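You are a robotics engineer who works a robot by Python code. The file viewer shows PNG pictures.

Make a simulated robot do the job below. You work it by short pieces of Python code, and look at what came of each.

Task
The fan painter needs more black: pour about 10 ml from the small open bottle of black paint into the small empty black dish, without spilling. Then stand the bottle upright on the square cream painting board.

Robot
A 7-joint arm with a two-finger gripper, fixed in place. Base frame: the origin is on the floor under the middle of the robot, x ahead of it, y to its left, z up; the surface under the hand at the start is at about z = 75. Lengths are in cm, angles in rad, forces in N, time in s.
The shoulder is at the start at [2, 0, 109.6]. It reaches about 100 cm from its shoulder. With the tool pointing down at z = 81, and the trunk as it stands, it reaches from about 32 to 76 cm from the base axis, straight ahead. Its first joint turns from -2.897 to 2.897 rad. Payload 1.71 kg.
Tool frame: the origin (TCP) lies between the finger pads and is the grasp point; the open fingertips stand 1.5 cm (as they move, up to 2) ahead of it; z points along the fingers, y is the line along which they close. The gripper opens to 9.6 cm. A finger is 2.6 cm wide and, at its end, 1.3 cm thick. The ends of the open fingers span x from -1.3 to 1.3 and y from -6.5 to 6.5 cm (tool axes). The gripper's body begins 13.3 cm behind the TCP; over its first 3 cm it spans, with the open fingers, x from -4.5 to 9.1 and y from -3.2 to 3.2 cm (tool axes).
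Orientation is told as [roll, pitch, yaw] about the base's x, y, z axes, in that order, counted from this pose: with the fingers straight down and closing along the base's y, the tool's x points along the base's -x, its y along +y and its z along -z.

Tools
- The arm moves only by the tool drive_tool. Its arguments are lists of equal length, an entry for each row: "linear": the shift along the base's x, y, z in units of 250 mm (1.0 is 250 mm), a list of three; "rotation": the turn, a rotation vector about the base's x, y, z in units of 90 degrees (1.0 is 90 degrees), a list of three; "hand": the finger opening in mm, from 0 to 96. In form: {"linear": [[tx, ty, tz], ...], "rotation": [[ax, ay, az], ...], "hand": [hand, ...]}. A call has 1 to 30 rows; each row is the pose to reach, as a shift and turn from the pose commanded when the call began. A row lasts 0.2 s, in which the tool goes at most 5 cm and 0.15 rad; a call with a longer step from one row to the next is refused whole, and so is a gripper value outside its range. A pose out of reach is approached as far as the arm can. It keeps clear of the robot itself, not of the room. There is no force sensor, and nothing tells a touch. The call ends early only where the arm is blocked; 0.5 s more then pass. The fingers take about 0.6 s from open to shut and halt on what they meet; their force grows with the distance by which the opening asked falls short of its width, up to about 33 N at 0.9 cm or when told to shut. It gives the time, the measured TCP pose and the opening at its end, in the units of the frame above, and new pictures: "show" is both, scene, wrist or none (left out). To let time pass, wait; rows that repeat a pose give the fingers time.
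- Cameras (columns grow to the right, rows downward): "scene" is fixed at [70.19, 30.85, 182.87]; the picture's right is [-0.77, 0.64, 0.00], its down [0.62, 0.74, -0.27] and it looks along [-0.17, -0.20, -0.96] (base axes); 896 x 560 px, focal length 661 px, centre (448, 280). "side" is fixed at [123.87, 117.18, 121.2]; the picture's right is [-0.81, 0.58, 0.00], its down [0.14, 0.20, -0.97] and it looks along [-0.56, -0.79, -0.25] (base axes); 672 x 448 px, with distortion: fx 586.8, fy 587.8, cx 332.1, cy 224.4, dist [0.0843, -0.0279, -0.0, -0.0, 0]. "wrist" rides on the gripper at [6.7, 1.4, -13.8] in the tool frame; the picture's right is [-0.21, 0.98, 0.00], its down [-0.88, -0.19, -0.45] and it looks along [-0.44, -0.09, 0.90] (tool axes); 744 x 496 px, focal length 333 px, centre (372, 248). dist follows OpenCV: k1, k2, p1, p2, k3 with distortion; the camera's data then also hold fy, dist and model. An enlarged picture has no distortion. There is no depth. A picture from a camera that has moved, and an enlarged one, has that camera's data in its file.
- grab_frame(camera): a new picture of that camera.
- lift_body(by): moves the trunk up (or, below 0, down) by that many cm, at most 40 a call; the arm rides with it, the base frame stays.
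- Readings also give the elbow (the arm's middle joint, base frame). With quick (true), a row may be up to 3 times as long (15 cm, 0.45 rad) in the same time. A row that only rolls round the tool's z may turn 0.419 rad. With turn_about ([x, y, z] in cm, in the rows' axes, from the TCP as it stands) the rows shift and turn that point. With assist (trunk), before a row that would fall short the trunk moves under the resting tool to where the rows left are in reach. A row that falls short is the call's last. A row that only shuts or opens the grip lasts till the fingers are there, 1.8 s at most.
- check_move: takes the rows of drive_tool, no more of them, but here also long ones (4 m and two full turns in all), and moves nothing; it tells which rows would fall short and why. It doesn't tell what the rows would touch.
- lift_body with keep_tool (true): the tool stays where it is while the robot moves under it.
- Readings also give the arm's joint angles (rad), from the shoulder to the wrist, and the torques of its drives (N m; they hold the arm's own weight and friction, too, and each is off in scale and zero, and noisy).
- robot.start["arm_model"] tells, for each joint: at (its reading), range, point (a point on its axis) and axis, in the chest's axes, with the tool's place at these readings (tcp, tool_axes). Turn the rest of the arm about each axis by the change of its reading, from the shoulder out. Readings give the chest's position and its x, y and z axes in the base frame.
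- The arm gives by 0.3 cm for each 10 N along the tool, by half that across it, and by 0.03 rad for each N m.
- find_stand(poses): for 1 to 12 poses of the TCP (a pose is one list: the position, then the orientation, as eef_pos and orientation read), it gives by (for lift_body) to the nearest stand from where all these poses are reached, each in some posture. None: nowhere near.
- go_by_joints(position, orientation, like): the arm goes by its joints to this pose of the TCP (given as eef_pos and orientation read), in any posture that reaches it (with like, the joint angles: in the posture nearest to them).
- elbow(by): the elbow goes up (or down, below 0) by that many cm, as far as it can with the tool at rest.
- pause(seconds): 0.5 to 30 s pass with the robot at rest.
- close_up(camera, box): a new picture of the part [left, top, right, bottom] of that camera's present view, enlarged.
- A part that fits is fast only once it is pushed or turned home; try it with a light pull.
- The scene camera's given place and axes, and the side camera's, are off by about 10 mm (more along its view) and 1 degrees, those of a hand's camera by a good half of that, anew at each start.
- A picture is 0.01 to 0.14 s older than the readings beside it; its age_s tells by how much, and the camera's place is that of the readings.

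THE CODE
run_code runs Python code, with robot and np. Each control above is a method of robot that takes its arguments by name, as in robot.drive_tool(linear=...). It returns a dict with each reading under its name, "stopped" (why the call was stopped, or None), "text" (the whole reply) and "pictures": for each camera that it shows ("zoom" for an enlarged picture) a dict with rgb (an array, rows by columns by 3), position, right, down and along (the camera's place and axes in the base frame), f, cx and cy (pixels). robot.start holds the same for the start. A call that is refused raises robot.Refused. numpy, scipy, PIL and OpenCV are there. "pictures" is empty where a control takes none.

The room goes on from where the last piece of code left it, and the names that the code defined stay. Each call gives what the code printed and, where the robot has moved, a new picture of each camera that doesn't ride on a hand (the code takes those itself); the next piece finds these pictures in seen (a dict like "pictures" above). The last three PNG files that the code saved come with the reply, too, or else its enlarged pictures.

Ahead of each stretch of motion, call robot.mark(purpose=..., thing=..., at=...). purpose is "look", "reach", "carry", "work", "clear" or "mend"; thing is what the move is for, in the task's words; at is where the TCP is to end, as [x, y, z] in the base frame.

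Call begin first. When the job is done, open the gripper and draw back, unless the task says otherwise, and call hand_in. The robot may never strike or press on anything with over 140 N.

Request:
begin()

```text
The code runs in /workdir/runs/start0.
time: 0.0
eef_pos: [50.26, -8.3, 107.28]
orientation: [-0.002, 0.003, 0.001]
width: 9.59
joint angles: [0.178, 0.295, 0.0, 1.784, 0.003, 1.047, -0.178]
joint torques: [0.0, -17.37, 0.08, -7.82, 0.05, -0.13, 0.03]
elbow: [17.49, -2.58, 146.92]
trunk travel left (down, up): [-17.5, 21.1]
chest position: [1.89, 0.03, 109.53]
chest axes: [[0.9999, -0.0004, -0.0166], [0.0004, 1.0, 0.0], [0.0166, 0.0, 0.9999]]
at 0 s; pictures: scene, side
```

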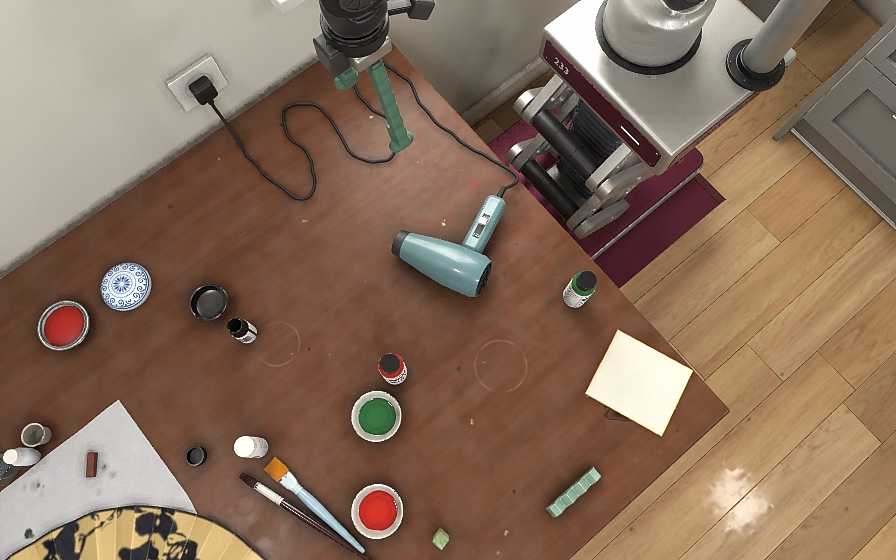

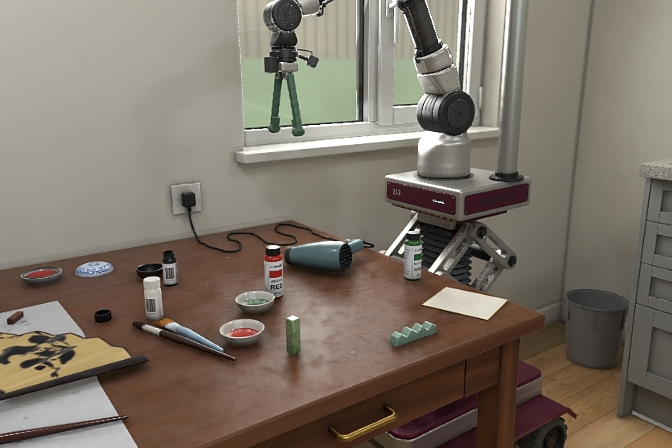

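```python
from PIL import Image
import json
print(robot.start.keys())
print(robot.start['arm_model'])
for k,p in robot.start['pictures'].items():
    print(k,{a:b for a,b in p.items() if a!='rgb'})
r=robot.close_up(camera='scene',box=[170,265,290,365]); Image.fromarray(r['pictures']['zoom']['rgb']).save('a.png'); zs=r['pictures']['zoom']; print({a:b for a,b in zs.items() if a!='rgb'}, zs['rgb'].shape)
r=robot.close_up(camera='side',box=[115,230,215,300]); Image.fromarray(r['pictures']['zoom']['rgb']).save('b.png'); zd=r['pictures']['zoom']; print({a:b for a,b in zd.items() if a!='rgb'}, zd['rgb'].shape)
r=robot.grab_frame(camera='wrist'); Image.fromarray(r['pictures']['wrist']['rgb']).save('c.png'); w0=r['pictures']['wrist']; print({a:b for a,b in w0.items() if a!='rgb'})
```

```text
dict_keys(['stopped', 'text', 'time', 'eef_pos', 'orientation', 'width', 'joint angles', 'joint torques', 'elbow', 'trunk travel left (down, up)', 'chest position', 'chest axes', 'pictures', 'arm_model'])
{'at': [0.1775, 0.29531, -0.00017, 1.7832, 0.00297, 1.0479, -0.17872], 'range': [[-2.86234, 2.86234], [-1.46608, 2.05949], [-2.56563, 2.56563], [0.03491, 2.56563], [-2.86234, 2.86234], [-2.00713, 2.00713], [-3.00197, 3.00197]], 'point': [[0.46, 0.0, -16.89], [0.18, 0.0, 0.05], [3.44, -0.62, 11.66], [14.71, -2.72, 37.69], [25.87, -4.72, 35.99], [45.79, -8.27, 25.16], [46.01, -8.27, 18.17]], 'axis': [[0.0166, 0.0, -0.9999], [0.1765, 0.9843, 0.0029], [0.2705, -0.0514, 0.9614], [0.1768, 0.9842, 0.0029], [0.868, -0.1545, -0.4718], [0.1781, 0.984, 0.0054], [0.032, -0.0003, -0.9995]], 'slides': [False, False, False, False, False, False, False], 'tcp': [46.61, -8.27, -0.52], 'tool_axes': [[-0.9995, 0.0005, -0.032], [0.0005, 1.0, -0.0003], [0.032, -0.0003, -0.9995]]}
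scene {'position': array([ 70.19,  30.85, 182.87]), 'right': array([-0.7668,  0.6419,  0.    ]), 'down': array([ 0.6185,  0.7389, -0.2672]), 'along': array([-0.1715, -0.2049, -0.9636]), 'f': 661.1, 'cx': 448.0, 'cy': 280.0, 'age_s': 0.098}
wrist {'position': array([ 43.5 ,  -6.9 , 121.25]), 'right': array([ 2.073e-01,  9.783e-01, -8.000e-04]), 'down': array([ 0.8769, -0.1855,  0.4436]), 'along': array([ 0.4338, -0.0926, -0.8963]), 'f': 332.9, 'cx': 372.0, 'cy': 248.0, 'age_s': 0.076}
side {'position': array([123.87, 117.18, 121.2 ]), 'right': array([-0.8149,  0.5795,  0.    ]), 'down': array([ 0.1433,  0.2015, -0.9689]), 'along': array([-0.5615, -0.7896, -0.2473]), 'f': 586.8, 'cx': 332.1, 'cy': 224.4, 'fy': 587.8, 'dist': array([ 0.0843, -0.0279, -0.    , -0.    ,  0.    ]), 'model': 'radial', 'age_s': 0.089}
{'position': array([ 70.19,  30.85, 182.87]), 'right': array([-0.7668,  0.6419,  0.    ]), 'down': array([ 0.6185,  0.7389, -0.2672]), 'along': array([-0.1715, -0.2049, -0.9636]), 'f': 3702.2, 'cx': 1668.8, 'cy': 84.0, 'age_s': 0.098} (560, 896, 3)
{'position': array([123.87, 117.18, 121.2 ]), 'right': array([-0.8149,  0.5795,  0.    ]), 'down': array([ 0.1433,  0.2015, -0.9689]), 'along': array([-0.5615, -0.7896, -0.2473]), 'f': 3778.6, 'cx': 1402.5, 'cy': -35.9, 'age_s': 0.089} (448, 672, 3)
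{'position': array([ 43.5 ,  -6.9 , 121.25]), 'right': array([ 2.073e-01,  9.783e-01, -8.000e-04]), 'down': array([ 0.8769, -0.1855,  0.4436]), 'along': array([ 0.4338, -0.0926, -0.8963]), 'f': 332.9, 'cx': 372.0, 'cy': 248.0, 'age_s': 0.076}
at 0 s; pictures: a.png, b.png, c.png
```

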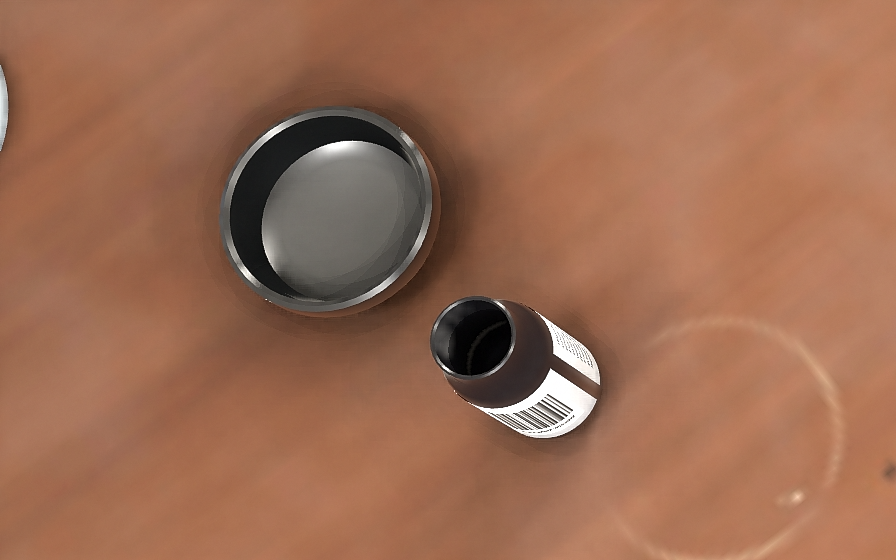

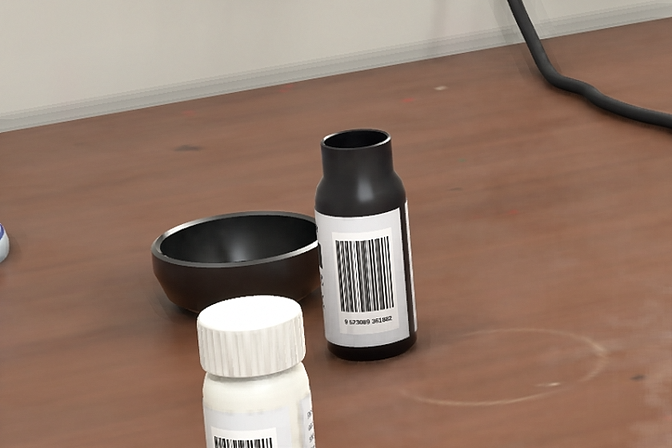

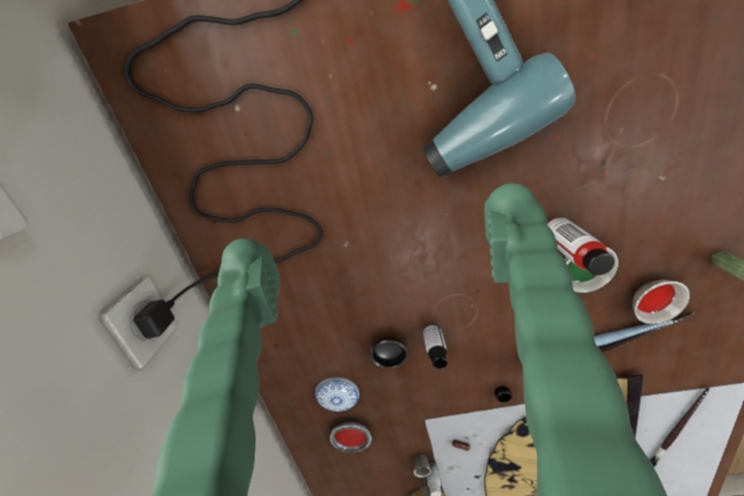

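```python
import cv2
from scipy.spatial.transform import Rotation as Rot
from scipy.optimize import least_squares
np.set_printoptions(precision=3,suppress=True)
def ray(p,u,v):
    if 'dist' in p and p.get('dist') is not None:
        K=np.array([[p['f'],0,p['cx']],[0,p['fy'],p['cy']],[0,0,1]])
        x,y=cv2.undistortPoints(np.array([[[u,v]]],float),K,np.array(p['dist']))[0,0]
    else:
        x=(u-p['cx'])/p['f']; y=(v-p['cy'])/p['f']
    d=x*np.array(p['right'])+y*np.array(p['down'])+np.array(p['along'])
    return np.array(p['position'],float),d/np.linalg.norm(d)
def onz(p,u,v,z):
    o,d=ray(p,u,v); return o+d*(z-o[2])/d[2]
def tri(*obs):
    A=np.zeros((3,3));b=np.zeros(3);R=[]
    for p,u,v in obs:
        o,d=ray(p,u,v);M=np.eye(3)-np.outer(d,d);A+=M;b+=M@o;R.append((o,M))
    X=np.linalg.solve(A,b); return X,[round(float(np.linalg.norm(M@(X-o))),2) for o,M in R]
def proj(p,X):
    X=np.atleast_2d(X)-np.array(p['position'])
    x=X@np.array(p['right']);y=X@np.array(p['down']);z=X@np.array(p['along'])
    x=x/z;y=y/z
    if p.get('dist') is not None:
        k=p['dist'];r2=x*x+y*y;s=1+k[0]*r2+k[1]*r2*r2
        return np.c_[p['f']*x*s+p['cx'],p['fy']*y*s+p['cy']]
    return np.c_[p['f']*x+p['cx'],p['f']*y+p['cy']]
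def zoom(cam,box,name=None):
    r=robot.close_up(camera=cam,box=list(box)); p=r['pictures']['zoom']
    if name: Image.fromarray(p['rgb']).save(name)
    return p
S0=robot.start['pictures']['scene'];D0=robot.start['pictures']['side']
print('top',tri((zs,472,337),(zd,356,138)))
print('dish',tri((zs,326,209),(zd,245,238)))
zw=zoom('wrist',[355,305,475,385],'a.png')
zb=zoom('scene',[560,310,740,450],'b.png')
zbd=zoom('side',[400,255,550,355],'c.png')
```

```text
top (array([81.61 , -5.507, 83.38 ]), [0.66, 0.66])
dish (array([ 83.282, -13.316,  77.981]), [0.71, 0.71])
at 0 s; pictures: a.png, b.png, c.png
```

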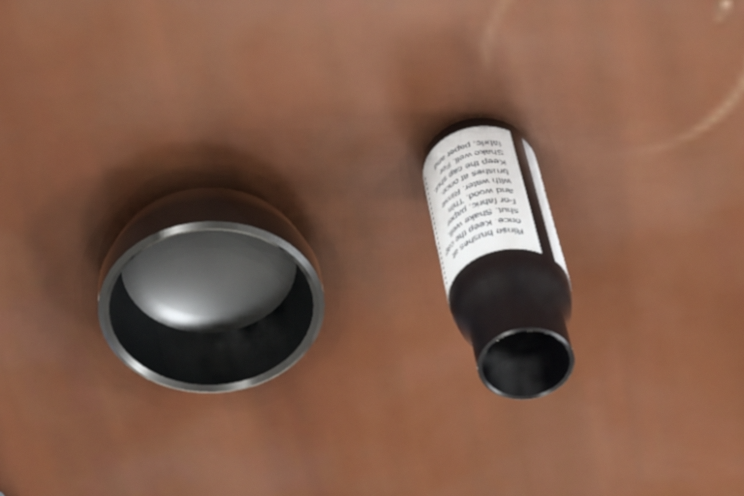

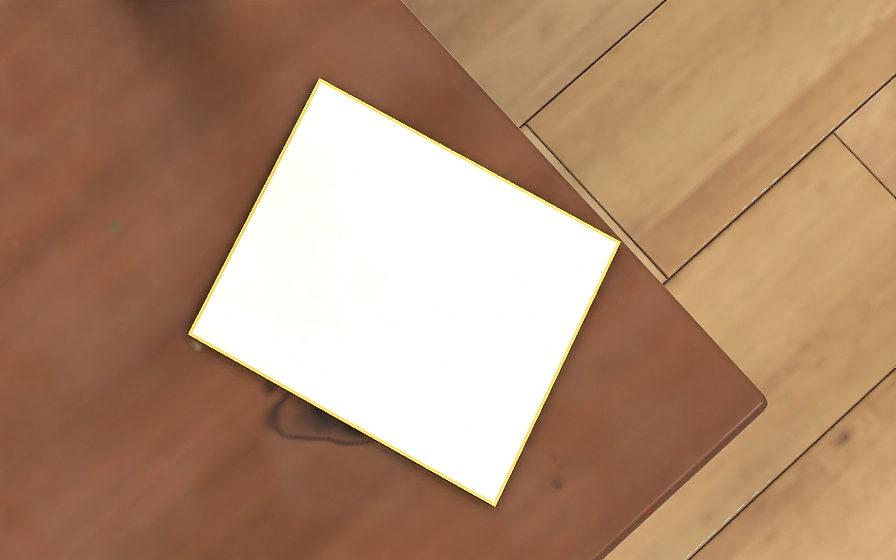

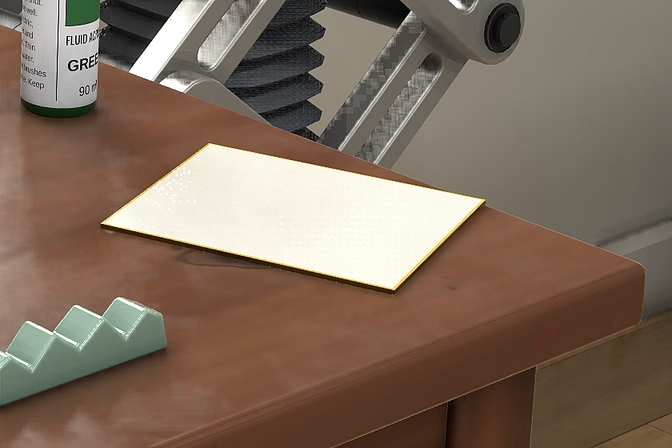

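```python
print('top',tri((zs,472,337),(zd,356,138),(zw,526,363)), tri((zs,472,337),(zw,526,363)), tri((zd,356,138),(zw,526,363)))
print('dish',tri((zs,326,209),(zd,245,238),(zw,214,306)), tri((zs,326,209),(zw,214,306)))
for a,b in [((320,79),(209,143)),((620,242),(487,200)),((496,506),(396,290)),((189,333),(101,225))]:
    print('board',tri((zb,*a),(zbd,*b)), onz(zb,*a,75.3))
for n,(u,v,z) in dict(red=(391,362,86),green=(585,281,86),white=(243,446,83),cap=(196,456,77),dry1=(397,243,79),dry2=(485,280,79),dry3=(498,198,77),gdish=(376,416,78),rdish=(377,510,78),blue=(125,286,77),redtin=(64,325,77),wall1=(390,45,75),wall2=(0,278,75),edge=(728,410,75),rest1=(552,512,76),rest2=(598,470,76),seal=(440,540,82)).items():
    print(n,onz(S0,u,v,z))
z1=zoom('scene',[310,50,450,170],'a.png')
z2=zoom('side',[235,60,345,150],'b.png')
z3=zoom('scene',[215,305,275,355],'c.png')
```

```text
top (array([81.864, -4.949, 84.038]), [0.64, 0.93, 0.54]) (array([81.925, -5.03 , 84.87 ]), [0.25, 0.25]) (array([81.811, -4.515, 83.963]), [0.67, 0.67])
dish (array([ 83.568, -12.657,  78.718]), [0.68, 1.02, 0.59]) (array([ 83.625, -12.675,  79.666]), [0.26, 0.26])
board (array([34.729, 33.049, 76.452]), [0.76, 0.76]) [34.964 32.574 75.3  ]
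board (array([30.066, 45.715, 76.463]), [0.83, 0.83]) [30.288 45.276 75.3  ]
board (array([41.202, 49.887, 76.367]), [0.84, 0.84]) [41.56  49.476 75.3  ]
board (array([45.825, 37.152, 76.216]), [0.78, 0.78]) [46.239 36.705 75.3  ]
red [67.404 14.465 86.   ]
green [37.083 23.739 86.   ]
white [91.66   9.687 83.   ]
cap [99.396  4.977 77.   ]
dry1 [54.099 -1.535 79.   ]
dry2 [47.077 12.636 79.   ]
dry3 [35.349  2.632 77.   ]
gdish [74.231 18.206 78.   ]
rdish [82.699 29.185 78.   ]
blue [ 93.068 -25.241  77.   ]
redtin [104.265 -26.027  77.   ]
wall1 [ 29.943 -34.207  75.   ]
wall2 [108.984 -41.093  75.   ]
edge [30.419 53.383 75.   ]
rest1 [62.602 46.555 76.   ]
rest2 [52.961 46.577 76.   ]
seal [77.838 38.206 82.   ]
at 0 s; pictures: a.png, b.png, c.png
```

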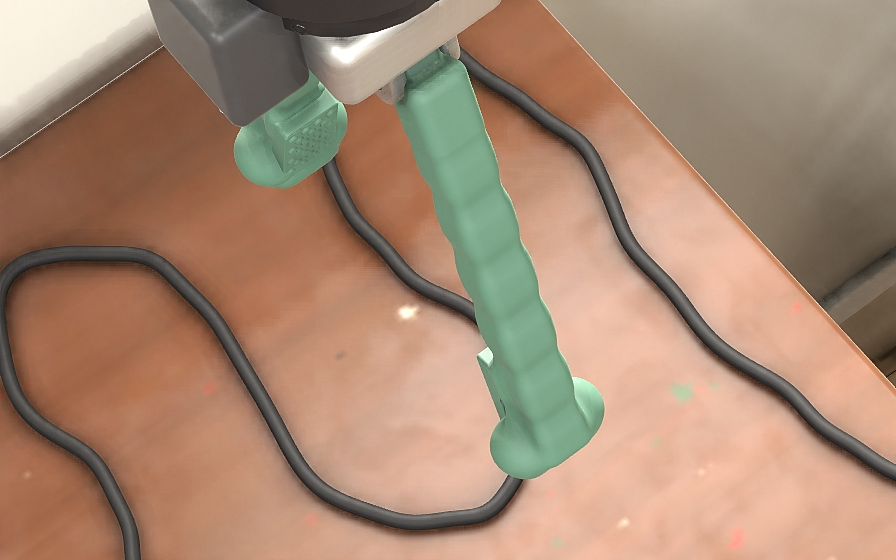

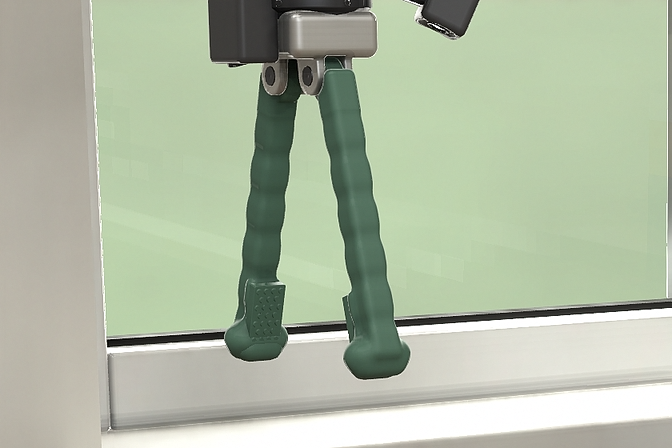

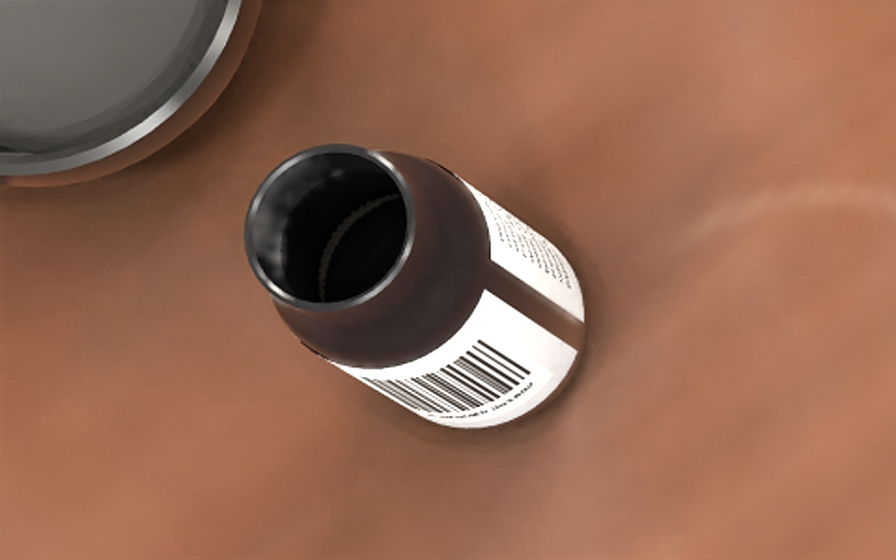

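```python
zw1=zoom('wrist',[200,0,500,200],'a.png')
zs1=zoom('scene',[270,80,530,250],'b.png')
zw2=zoom('wrist',[300,330,540,490],'c.png')
```

```text
at 0 s; pictures: a.png, b.png, c.png
```

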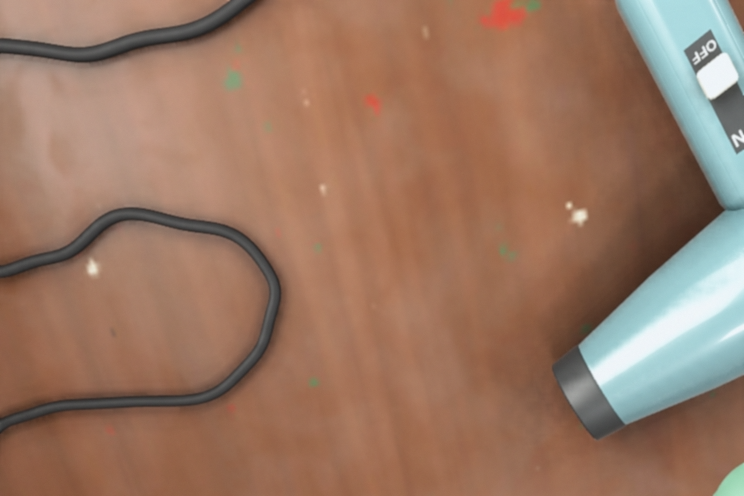

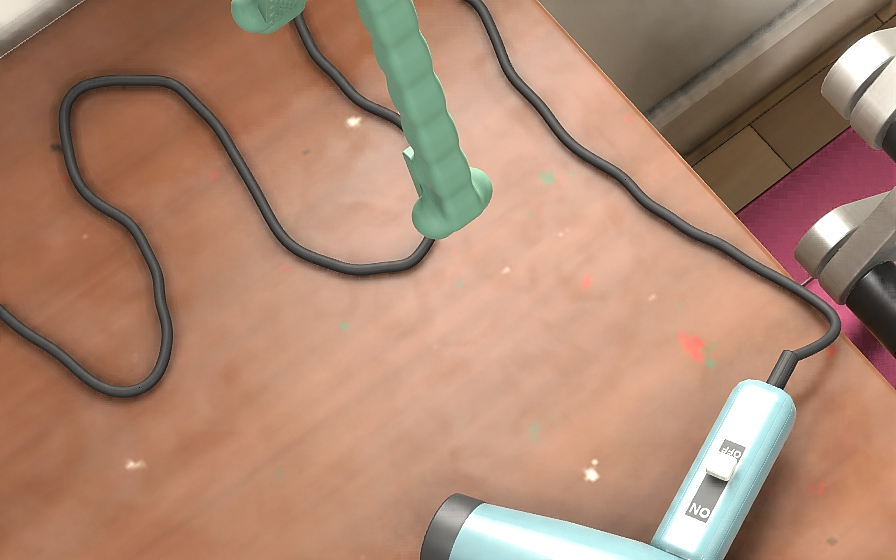

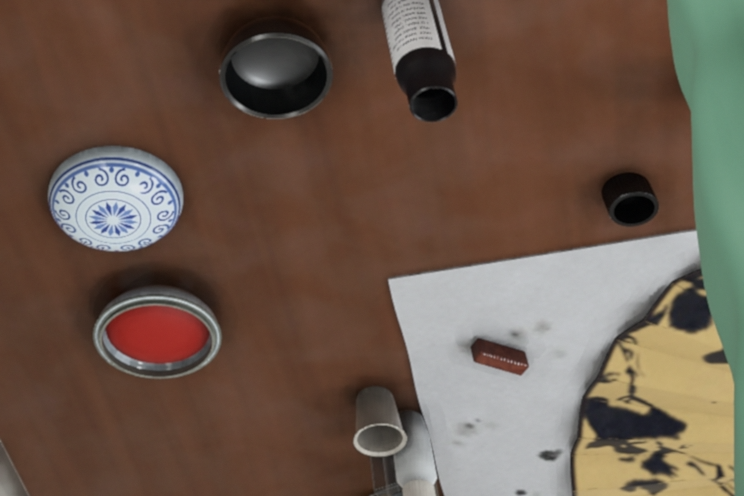

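```python
zs2=zoom('scene',[20,250,276,490],'a.png')
zd2=zoom('side',[0,240,135,330],'b.png')
zd3=zoom('side',[215,205,395,325],'c.png')
```

```text
at 0 s; pictures: a.png, b.png, c.png
```

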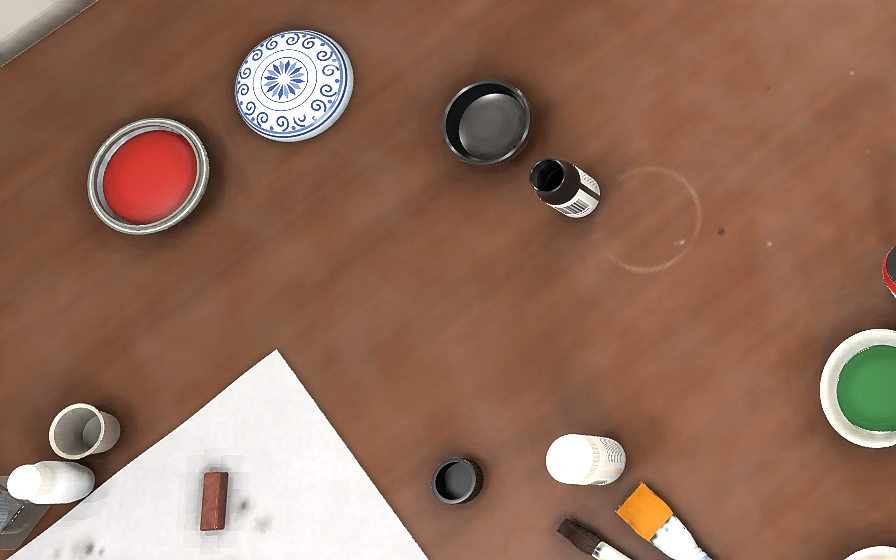

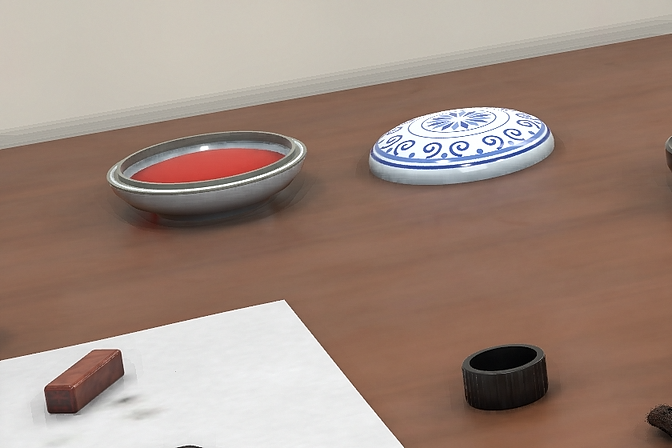

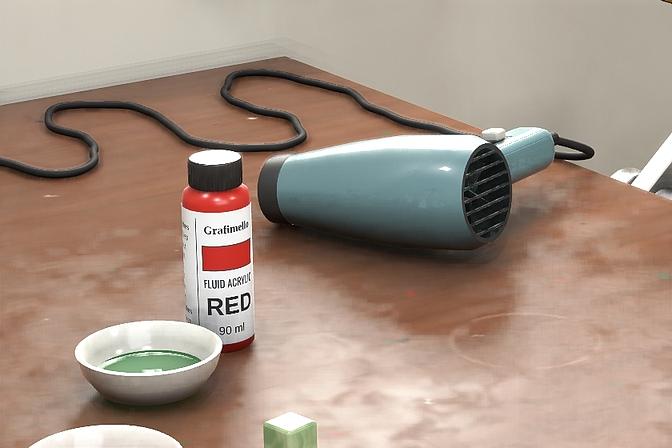

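```python
def corr(p,c):
    q=dict(p); R=Rot.from_rotvec(c[3:]).as_matrix()
    q['position']=np.array(p['position'])+c[:3]
    for k in('right','down','along'): q[k]=R@np.array(p[k])
    return q
# cam index: 0 scene,1 side,2 wrist
pts={
'top':([(0,zs,472,337),(1,zd,356,138),(2,zw,526,363)],None),
'dish':([(0,zs,326,209),(1,zd,245,238),(2,zw,214,306)],None),
'b1':([(0,zb,320,79),(1,zbd,209,143)],0.3),'b2':([(0,zb,620,242),(1,zbd,487,200)],0.3),
'b3':([(0,zb,496,506),(1,zbd,396,290)],0.3),'b4':([(0,zb,189,333),(1,zbd,101,225)],0.3),
's1':([(0,zs1,353,122),(2,zw1,93,268)],0),'s2':([(0,zs1,591,475),(2,zw1,579,216)],0),
's3':([(0,zs1,547,178),(2,zw1,233,79)],0),'s4':([(0,zs1,506,270),(2,zw1,323,188)],0),
's5':([(0,zs1,344,326),(2,zw1,314,382)],0),'s6':([(0,zs1,652,297),(2,zw1,425,32)],0),
'ring':([(0,zs,790,497),(2,zw,724,8)],0),
'paper':([(0,zs2,277,350),(1,zd2,284,299),(2,zw2,388,279)],0.1),
'blue':([(0,zs2,285,79),(1,zd2,458,121),(2,zw2,114,218)],None),
'cap':([(0,zs2,455,481),(1,zd2,504,359),(2,zw2,633,208)],None),
'switch':([(0,zs1,722,465),(1,zd3,494,131),(2,zw1,718,77)],None),
'fR':([(0,z1,547,427),(1,z2,377,357)],None),
'fL':([(0,z1,290,138),(1,z2,256,340)],None),
}
names=list(pts)
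X0=np.array([tri(*[o[1:] for o in pts[n][0]])[0] for n in names])
def res(x):
    c=x[:18].reshape(3,6); zt=x[18]; X=x[19:].reshape(-1,3); r=[]
    for i,(sp,sr) in enumerate([(0.8,0.012),(0.8,0.012),(0.4,0.007)]):
        r+=list(c[i,:3]/sp)+list(c[i,3:]/sr)
    r.append((zt-75)/0.5)
    for n,P in zip(names,X):
        for ci,p,u,v in pts[n][0]:
            r+=list((proj(corr(p,c[ci]),P)[0]-[u,v])/(4 if n[0]=='f' and len(n)==2 else 1.5))
        if pts[n][1] is not None: r.append((P[2]-zt-pts[n][1])/0.08)
    m=(X[-1]+X[-2])/2
    r+=[(m[0]-50.26)/0.15,(m[1]+8.3)/0.15,(m[2]-(107.28-0.6))/0.4]
    return np.array(r)
s=least_squares(res,np.r_[np.zeros(18),75,X0.ravel()])
C=s.x[:18].reshape(3,6);print(C,s.x[18],s.cost)
PX=dict(zip(names,s.x[19:].reshape(-1,3)))
for n in names: print(n,PX[n])
print(np.round(s.fun,1))
```

```text
[[ 0.365  0.412 -0.045  0.002  0.004  0.013]
 [ 0.349  0.284  0.169  0.001 -0.009  0.007]
 [ 0.39  -0.129 -0.824 -0.001  0.007 -0.005]] 75.37474488165523 11.56436635140421
top [82.675 -5.133 82.967]
dish [ 84.443 -12.936  77.552]
b1 [35.005 32.734 75.69 ]
b2 [30.133 45.373 75.687]
b3 [41.337 49.696 75.69 ]
b4 [46.193 37.015 75.623]
s1 [ 42.708 -24.136  75.371]
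s2 [45.559  0.122 75.366]
s3 [ 36.527 -14.737  75.371]
s4 [ 41.711 -11.859  75.373]
s5 [ 50.483 -14.765  75.375]
s6 [36.631 -5.685 75.374]
ring [79.091  1.924 75.404]
paper [104.85   -9.477  75.482]
blue [ 93.949 -24.782  77.015]
cap [99.815  5.852 76.826]
switch [41.498  5.404 80.934]
fR [ 50.148  -2.569 107.257]
fL [ 50.212 -14.044 107.209]
[ 0.5  0.5 -0.1  0.2  0.3  1.   0.4  0.4  0.2  0.1 -0.7  0.6  1.  -0.3
 -2.1 -0.2  1.1 -0.7  0.7  0.   0.1 -0.2 -0.2 -0.  -0.2  1.  -0.1 -1.1
 -0.2 -0.1  0.1 -0.5 -0.   0.6  0.1  0.2  0.2 -0.  -0.2  0.2  0.2  0.2
 -0.1 -0.2  0.2  0.2 -0.3  0.2  0.4 -0.7 -0.6 -0.  -0.2  0.2  0.  -0.
  0.1 -0.2  0.1  0.2 -0.1  0.5 -0.3 -0.   0.4 -0.   0.2 -0.1 -0.   0.2
 -0.  -0.  -0.   0.  -0.   0.  -0.  -0.   0.  -0.  -0.   0.4  0.4 -0.4
  0.1  0.4 -0.8 -0.2  0.3  0.2  0.3 -0.3  0.1 -1.   0.7  0.7  0.  -0.3
 -0.2 -0.6 -0.3  0.1  0.1  0.3 -0.2 -0.6 -0.3 -0.   0.4  0.4 -0.3 -0.1
  0.1 -0.   0.2 -0.1  0.1 -0.1  0.2 -0.5 -0.   1.4]
at 0 s; pictures: none, as the robot has not moved
```

```python
zd4=zoom('side',[132,244,192,290])
zs4=zoom('scene',[185,278,235,328])
def up(p,name,gam=0.6,k=1):
    im=(255*(p['rgb']/255.)**gam).astype(np.uint8)
    if k!=1: im=cv2.resize(im,None,fx=k,fy=k,interpolation=cv2.INTER_CUBIC)
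    Image.fromarray(im).save(name)
up(zd4,'a.png',0.7,2); up(zs4,'b.png',0.6); up(z3,'c.png',0.5)
for p in (zd4,zs4,z3): print(p['f'])
```

```text
5743.3
7404.4
7404.4
at 0 s; pictures: a.png, b.png, c.png
```

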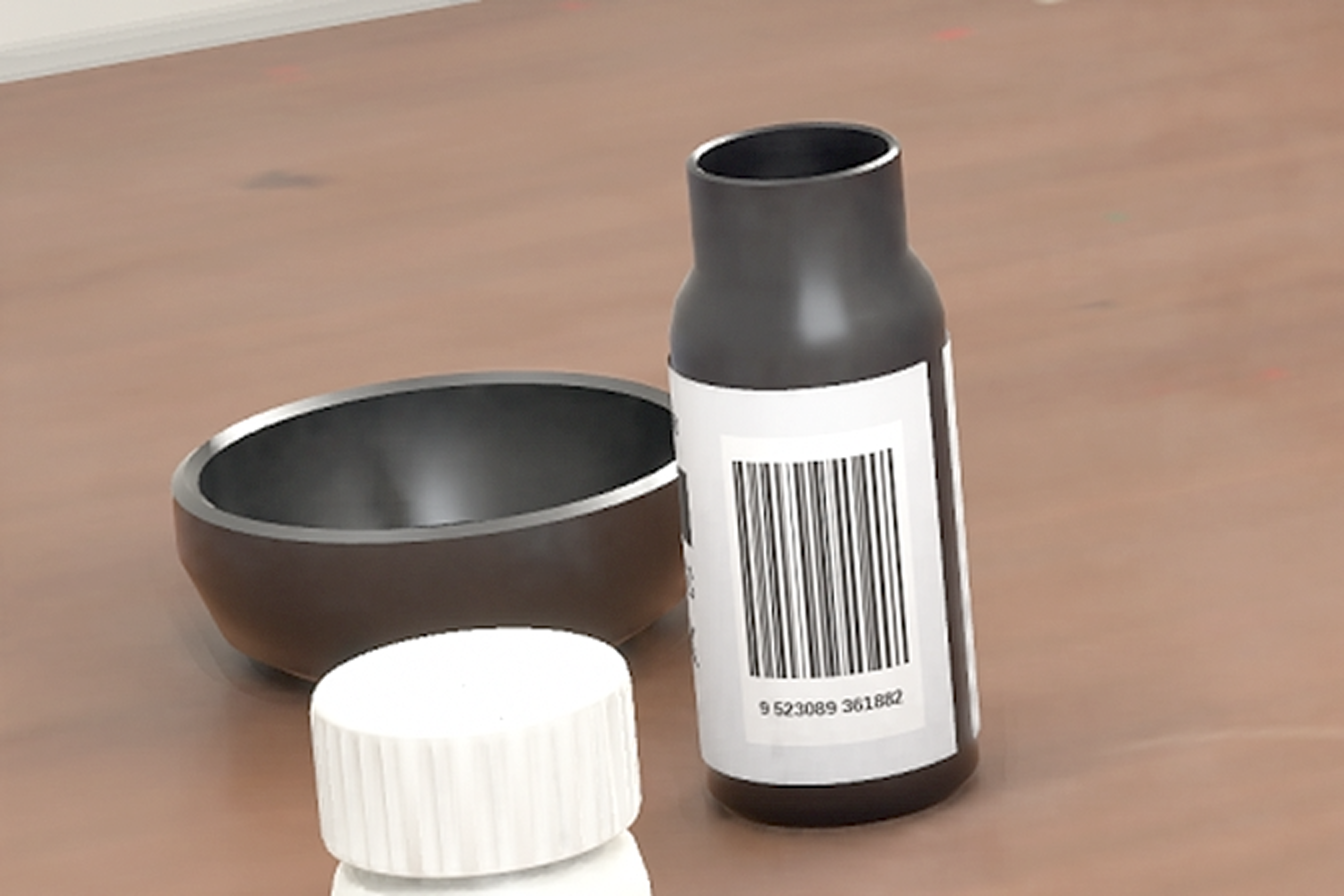

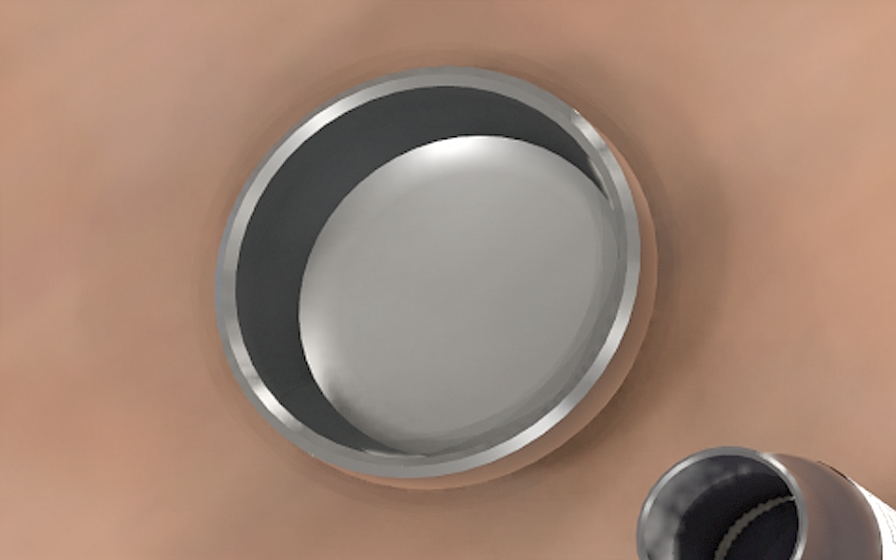

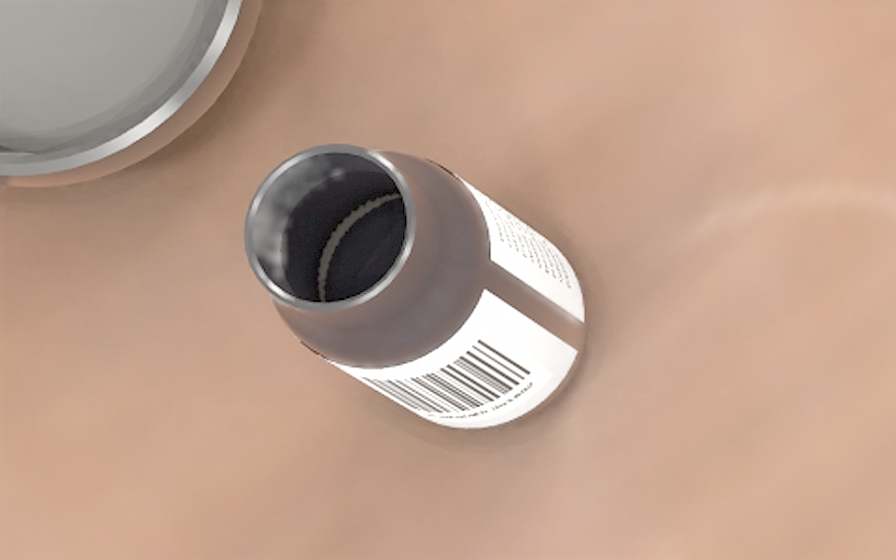

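```python
def circ(c,r,ax=(0,0,1),n=180):
    ax=np.array(ax,float);ax/=np.linalg.norm(ax)
    a=np.cross(ax,[1,0,0]) if abs(ax[0])<0.9 else np.cross(ax,[0,1,0]);a/=np.linalg.norm(a);b=np.cross(ax,a)
    t=np.linspace(0,2*np.pi,n)[:,None]
    return np.array(c)+r*(np.cos(t)*a+np.sin(t)*b)
def overlay(p,curves,name,gam=0.6,k=1):
    im=(255*(p['rgb']/255.)**gam).astype(np.uint8)
    if k!=1: im=cv2.resize(im,None,fx=k,fy=k,interpolation=cv2.INTER_CUBIC)
    im=np.ascontiguousarray(im)
    cols=[(255,0,0),(0,255,0),(0,128,255),(255,255,0),(255,0,255),(0,255,255)]
    for i,cu in enumerate(curves):
        uv=(proj(p,cu)+0.0)*k
        for u,v in uv:
            if abs(u)<5000 and abs(v)<5000: cv2.circle(im,(int(round(u)),int(round(v))),1,cols[i%6],-1)
    Image.fromarray(im).save(name)
def fitc(p,uv,z):
    P=np.array([onz(p,u,v,z)[:2] for u,v in uv])
    s=least_squares(lambda x:np.linalg.norm(P-x[:2],axis=1)-x[2],np.r_[P.mean(0),1]); return s.x,np.abs(s.fun).max()
q4=corr(zs4,C[0]);q3=corr(z3,C[0]);qd=corr(zd4,C[1])
print('dish outer',fitc(q4,[(217,290),(450,67),(641,255),(405,478),(290,135),(590,125),(570,415),(265,415)],77.55))
print('dish inner',fitc(q4,[(236,290),(450,86),(624,255),(405,456),(310,142),(560,120)],77.55))
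for z in (75.7,75.9,76.1): print('floor',z,fitc(q4,[(299,312),(480,135),(370,175),(320,390),(570,160),(325,225),(375,447)],z))
print('mouth out',fitc(q3,[(245,235),(335,145),(415,220),(325,311)],82.97),'in',fitc(q3,[(253,235),(335,153),(407,220),(325,303)],82.97))
for z in (78.5,79,79.5,80,80.5): print('ring',z,fitc(q3,[(323,298),(323,275),(331,245),(350,218),(375,202),(398,196)],z))
# side silhouette -> (r,z)
ax=PX['top'][:2]
def sil(p,u,v,ax):
    o,d=ray(p,u,v); t=((ax-o[:2])@d[:2])/(d[:2]@d[:2]); P=o+t*d; 
    e=P[:2]-ax; return round(float(np.sign(d[0]*e[1]-d[1]*e[0])*np.linalg.norm(e)),2), round(float(P[2]),2)
for u,v in [(687,165),(901,148),(694,268),(909,250),(676,305),(934,283),(670,345),(945,325),(667,362),(950,338),(700,752),(981,728),(708,790),(978,768)]:
    print('bottle',sil(qd,u/2,v/2,ax))
for u,v in [(172,490),(178,555),(225,640),(260,665)]: print('dish',sil(qd,u/2,v/2,PX['dish'][:2]))
```

```text
dish outer (array([ 84.451, -12.95 ,   3.075]), np.float64(0.021144859309814912))
dish inner (array([ 84.425, -12.958,   2.793]), np.float64(0.04130352689246841))
floor 75.7 (array([ 84.484, -13.018,   2.51 ]), np.float64(0.022987472594921954))
floor 75.9 (array([ 84.458, -12.935,   2.505]), np.float64(0.022944555452666382))
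floor 76.1 (array([ 84.432, -12.852,   2.5  ]), np.float64(0.022901638309778427))
mouth out (array([82.668, -5.104,  1.16 ]), np.float64(4.991441283030973e-05)) in (array([82.668, -5.103,  1.05 ]), np.float64(0.0014943886717175836))
ring 78.5 (array([82.777, -5.499,  1.167]), np.float64(0.01194380209541035))
ring 79 (array([82.719, -5.322,  1.162]), np.float64(0.011886558794276914))
ring 79.5 (array([82.66 , -5.146,  1.156]), np.float64(0.011829315496560522))
ring 80 (array([82.602, -4.97 ,  1.151]), np.float64(0.011772072194461636))
ring 80.5 (array([82.543, -4.794,  1.145]), np.float64(0.0117148288960498))
bottle (1.17, 82.88)
bottle (-1.17, 82.86)
bottle (1.18, 81.66)
bottle (-1.17, 81.65)
bottle (1.41, 81.25)
bottle (-1.42, 81.23)
bottle (1.51, 80.78)
bottle (-1.5, 80.72)
bottle (1.56, 80.58)
bottle (-1.55, 80.56)
bottle (1.56, 75.9)
bottle (-1.56, 75.85)
bottle (1.51, 75.43)
bottle (-1.49, 75.36)
dish (3.18, 77.46)
dish (3.18, 76.65)
dish (2.75, 75.53)
dish (2.38, 75.17)
at 0 s; pictures: none, as the robot has not moved
```

```python
AM=robot.start['arm_model']
CH_p=np.array(robot.start['chest position']);CH_R=np.array(robot.start['chest axes']).T
QL=np.array(AM['range'])
def fk(q,full=False):
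    R=np.eye(3);t=np.zeros(3);P=[]
    for i in range(7):
        a=np.array(AM['axis'][i]);a=a/np.linalg.norm(a);p=np.array(AM['point'][i])
        P.append(CH_p+CH_R@(R@p+t))
        Ri=Rot.from_rotvec(a*(q[i]-AM['at'][i])).as_matrix()
        t=R@(p-Ri@p)+t;R=R@Ri
    pos=CH_p+CH_R@(R@np.array(AM['tcp'])+t);RR=CH_R@R@np.array(AM['tool_axes']).T
    return (pos,RR,np.array(P)) if full else (pos,RR)
R0=np.diag([-1.,1,-1])
def ori2R(o): return Rot.from_euler('xyz',o).as_matrix()@R0
def R2ori(R): return Rot.from_matrix(R@R0.T).as_euler('xyz')
def ik(pos,R,q0,w=0.02):
    def f(q):
        p,r=fk(q); return np.r_[(p-pos),30*Rot.from_matrix(r@R.T).as_rotvec(),w*(q-q0)]
    s=least_squares(f,np.clip(q0,QL[:,0]+1e-3,QL[:,1]-1e-3),bounds=(QL[:,0],QL[:,1])); return s.x,np.linalg.norm(s.fun[:6])
def Rgrasp(th,hd):
    th,hd=np.radians([th,hd])
    z=np.array([np.cos(th)*np.cos(hd),np.cos(th)*np.sin(hd),-np.sin(th)])
    x=np.array([np.sin(th)*np.cos(hd),np.sin(th)*np.sin(hd),np.cos(th)])
    return np.c_[x,np.cross(z,x),z]
q0=np.array(robot.start['joint angles']);print(fk(q0))
G=np.array([82.67,-5.1,78.4])
for th in (25,30,35):
  for hd in (-20,-10,-4,5,15):
    for sg in (-1,1):
        q,e=ik(G,Rgrasp(th,hd),np.array([0.06,0.9,0,1.2,0,-0.4,sg*2.9]))
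        print(th,hd,sg,q,round(e,2))
# volume model
def rin(h): # h below the lip
    return np.interp(h,[0,1.25,1.65,2.15,2.4,7.2,7.45],[1.05,1.05,1.3,1.40,1.41,1.41,1.3])
hh=np.linspace(0,7.45,600);dh=hh[1]-hh[0]
def Vret(tilt,head=0.0):
    t=np.radians(tilt);r=rin(hh)
    # s: across, positive toward the low side; wet if s>s0
    s0=1.05-(hh*np.cos(t)+head)/np.sin(t)
    u=np.clip(s0/r,-1,1);A=r*r*(np.arccos(u)-u*np.sqrt(1-u*u));return A.sum()*dh
for t in range(45,92,3): print(t,round(Vret(t),1),round(Vret(t,0.1),1))
for d in (3,3.3,3.6,3.9): print('level below lip',d,(np.pi*rin(hh[hh>d])**2).sum()*dh)
```

```text
(array([ 48.473,  -8.272, 108.226]), array([[-1.   ,  0.002,  0.016],
       [ 0.002,  1.   , -0.   ],
       [-0.016, -0.   , -1.   ]]))
25 -20 -1 [-0.298  1.333 -0.412  1.376  0.54  -0.547 -3.002] 0.0
25 -20 1 [-0.064  1.282 -0.024  1.376  0.575 -0.694  2.881] 0.0
25 -10 -1 [-0.12   1.281 -0.219  1.426  0.189 -0.661 -3.002] 0.0
25 -10 1 [ 0.041  1.266  0.036  1.426  0.226 -0.698  2.997] 0.0
25 -4 -1 [-0.022  1.268 -0.129  1.435 -0.007 -0.691 -3.002] 0.0
25 -4 1 [ 0.136  1.267  0.119  1.435  0.031 -0.693  3.002] 0.0
25 5 -1 [ 0.111  1.268 -0.019  1.419 -0.303 -0.698 -2.977] 0.0
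25 5 1 [ 0.285  1.288  0.256  1.419 -0.264 -0.642  3.002] 0.0
25 15 -1 [ 0.203  1.288  0.023  1.358 -0.655 -0.699 -2.836] 0.0
25 15 1 [ 0.47   1.354  0.472  1.358 -0.63  -0.506  3.002] 0.0
30 -20 -1 [-0.288  1.303 -0.415  1.361  0.515 -0.423 -3.002] 0.0
30 -20 1 [-0.092  1.255 -0.083  1.361  0.632 -0.549  2.87 ] 0.0
30 -10 -1 [-0.11   1.25  -0.211  1.41   0.165 -0.531 -3.002] 0.0
30 -10 1 [ 0.029  1.237  0.012  1.41   0.255 -0.564  2.99 ] 0.0
30 -4 -1 [-0.01   1.238 -0.112  1.419 -0.031 -0.559 -3.002] 0.0
30 -4 1 [ 0.124  1.237  0.101  1.419  0.055 -0.561  3.002] 0.0
30 5 -1 [ 0.128  1.239  0.013  1.403 -0.336 -0.562 -2.972] 0.0
30 5 1 [ 0.274  1.258  0.251  1.403 -0.24  -0.514  3.002] 0.0
30 15 -1 [ 0.231  1.261  0.083  1.344 -0.727 -0.554 -2.813] 0.0
30 15 1 [ 0.459  1.324  0.476  1.344 -0.604 -0.384  3.002] 0.0
35 -20 -1 [-0.285  1.285 -0.435  1.334  0.472 -0.288 -2.967] 0.0
35 -20 1 [-0.151  1.243 -0.199  1.334  0.682 -0.376  2.909] 0.0
35 -10 -1 [-0.097  1.227 -0.2    1.38   0.142 -0.396 -3.002] 0.0
35 -10 1 [ 0.008  1.215 -0.026  1.38   0.282 -0.421  2.993] 0.0
35 -4 -1 [ 0.005  1.215 -0.091  1.389 -0.056 -0.42  -3.002] 0.0
35 -4 1 [ 0.109  1.214  0.079  1.389  0.08  -0.422  3.002] 0.0
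35 5 -1 [ 0.154  1.219  0.064  1.373 -0.365 -0.415 -2.982] 0.0
35 5 1 [ 0.262  1.235  0.244  1.373 -0.217 -0.38   3.002] 0.0
35 15 -1 [ 0.301  1.251  0.221  1.318 -0.801 -0.37  -2.844] 0.0
35 15 1 [ 0.464  1.311  0.516  1.317 -0.53  -0.244  2.921] 0.0
45 37.9 38.5
48 37.2 37.9
51 36.5 37.2
54 35.6 36.4
57 34.6 35.5
60 33.4 34.4
63 32.0 33.1
66 30.2 31.4
69 27.9 29.3
72 24.8 26.5
75 21.0 22.8
78 17.0 18.8
81 13.0 14.8
84 9.2 10.8
87 5.6 7.2
90 2.7 3.9
level below lip 3 27.685478760887086
level below lip 3.3 25.82112299560693
level below lip 3.6 23.956767230326772
level below lip 3.9 22.092411465046617
at 0 s; pictures: none, as the robot has not moved
```

```python
zm=zoom('scene',[228,316,256,336]); qm=corr(zm,C[0])
axb=np.array([82.668,-5.104])
overlay(qm,[circ([*axb,82.97],1.16,n=60),circ([*axb,79.0],1.41,n=60),circ([*axb,79.5],1.41,n=60)],'a.png',0.45)
up(zoom('scene',[345,385,410,445]),'b.png',1)
def rows_from(poses,p0,Rc,hands):
    return dict(linear=[list(map(float,(p-p0)/25)) for p,R in poses],
      rotation=[list(map(float,Rot.from_matrix(R@Rc.T).as_rotvec()/(np.pi/2))) for p,R in poses],
      hand=[float(h) for h in hands])
def Rtool(th,hd,roll):
    # pitch th below the horizontal, heading hd, roll about the tool's z from camera-on-top
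    return Rgrasp(th,hd)@Rot.from_rotvec([0,0,np.radians(roll)]).as_matrix()
cur_p=np.array(robot.start['eef_pos']);cur_R=ori2R(robot.start['orientation'])
print(cur_R,Rtool(90,0,180))
TH,HD=30,10
Rg=Rgrasp(TH,HD);PRE=G-8*Rg[:,2]
def ease(s,a=0.18):
    # trapezoid speed profile
    v=1/(1-a)
    return np.where(s<a,v*s*s/(2*a),np.where(s>1-a,1-v*(1-s)**2/(2*a),v*(s-a/2)))
def approach(N=30):
    out=[]
    for s in ease(np.arange(1,N+1)/N):
        P1=PRE-10*Rg[:,2]+np.array([0,0,3])
        p=(1-s)**2*cur_p+2*s*(1-s)*P1+s*s*PRE
        out.append((p,Rtool(90+(TH-90)*s,HD*s,180*(1-s))))
    return out
ap=approach()
rows=rows_from(ap,cur_p,cur_R,np.linspace(96,54,31)[1:])
print(max(Rot.from_matrix(a[1]@b[1].T).magnitude() for a,b in zip(ap,ap[1:])))
print(robot.check_move(**rows)['text'])
q=q0.copy()
for p,R in ap:
    q,e=ik(p,R,q);print(p,q,round(e,2))
```

```text
[[-1.    -0.001 -0.003]
 [-0.001  1.    -0.002]
 [ 0.003 -0.002 -1.   ]] [[-1. -0.  0.]
 [-0.  1.  0.]
 [-0. -0. -1.]]
0.14127159843698234
every row is in reach
[ 50.388  -8.296 107.153] [ 0.173  0.355  0.004  1.726 -0.001  1.056 -0.183] 0.0
[ 50.772  -8.285 106.774] [ 0.179  0.361  0.012  1.73  -0.002  1.036 -0.218] 0.0
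[ 51.406  -8.265 106.147] [ 0.189  0.37   0.026  1.736 -0.004  1.001 -0.276] 0.0
[ 52.284  -8.237 105.279] [ 0.204  0.383  0.046  1.744 -0.008  0.952 -0.357] 0.0
[ 53.395  -8.198 104.182] [ 0.224  0.401  0.074  1.755 -0.015  0.89  -0.461] 0.0
[ 54.683  -8.15  102.911] [ 0.248  0.423  0.108  1.767 -0.027  0.816 -0.581] 0.0
[ 55.963  -8.097 101.65 ] [ 0.275  0.446  0.145  1.779 -0.044  0.741 -0.701] 0.0
[ 57.214  -8.041 100.419] [ 0.302  0.471  0.182  1.789 -0.066  0.666 -0.816] 0.0
[58.438 -7.981 99.217] [ 0.33   0.498  0.22   1.8   -0.095  0.592 -0.927] 0.0
[59.633 -7.918 98.044] [ 0.356  0.526  0.257  1.809 -0.132  0.519 -1.032] 0.0
[60.8   -7.852 96.9  ] [ 0.38   0.556  0.29   1.817 -0.178  0.447 -1.131] 0.0
[61.939 -7.783 95.786] [ 0.4    0.586  0.318  1.823 -0.231  0.376 -1.222] 0.0
[63.049 -7.71  94.701] [ 0.415  0.617  0.337  1.829 -0.292  0.305 -1.307] 0.0
[64.132 -7.634 93.646] [ 0.421  0.648  0.346  1.833 -0.359  0.235 -1.384] 0.0
[65.186 -7.554 92.62 ] [ 0.419  0.677  0.342  1.835 -0.429  0.164 -1.456] 0.0
[66.212 -7.471 91.623] [ 0.407  0.705  0.324  1.836 -0.499  0.091 -1.523] 0.0
[67.21  -7.385 90.656] [ 0.382  0.732  0.288  1.835 -0.566  0.013 -1.588] 0.0
[68.179 -7.296 89.718] [ 0.345  0.758  0.234  1.832 -0.621 -0.069 -1.655] 0.0
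[69.121 -7.203 88.809] [ 0.298  0.784  0.166  1.827 -0.659 -0.157 -1.732] 0.0
[70.034 -7.107 87.93 ] [ 0.245  0.813  0.09   1.82  -0.677 -0.248 -1.821] 0.0
[70.919 -7.007 87.08 ] [ 0.192  0.845  0.015  1.812 -0.678 -0.338 -1.921] 0.0
[71.776 -6.904 86.259] [ 0.144  0.881 -0.055  1.8   -0.668 -0.426 -2.03 ] 0.0
[72.605 -6.798 85.468] [ 0.1    0.919 -0.118  1.787 -0.651 -0.511 -2.143] 0.0
[73.405 -6.688 84.706] [ 0.061  0.961 -0.176  1.771 -0.629 -0.593 -2.257] 0.0
[74.166 -6.577 83.984] [ 0.026  1.003 -0.227  1.754 -0.604 -0.67  -2.371] 0.0
[74.789 -6.481 83.396] [-0.001  1.04  -0.268  1.737 -0.581 -0.733 -2.466] 0.0
[75.259 -6.404 82.952] [-0.021  1.07  -0.298  1.723 -0.562 -0.781 -2.539] 0.0
[75.588 -6.348 82.643] [-0.034  1.092 -0.319  1.712 -0.547 -0.814 -2.591] 0.0
[75.783 -6.314 82.46 ] [-0.042  1.105 -0.332  1.706 -0.539 -0.833 -2.623] 0.0
[75.847 -6.303 82.4  ] [-0.044  1.109 -0.336  1.703 -0.535 -0.839 -2.633] 0.0
at 0 s; pictures: scene, side, a.png, b.png
```

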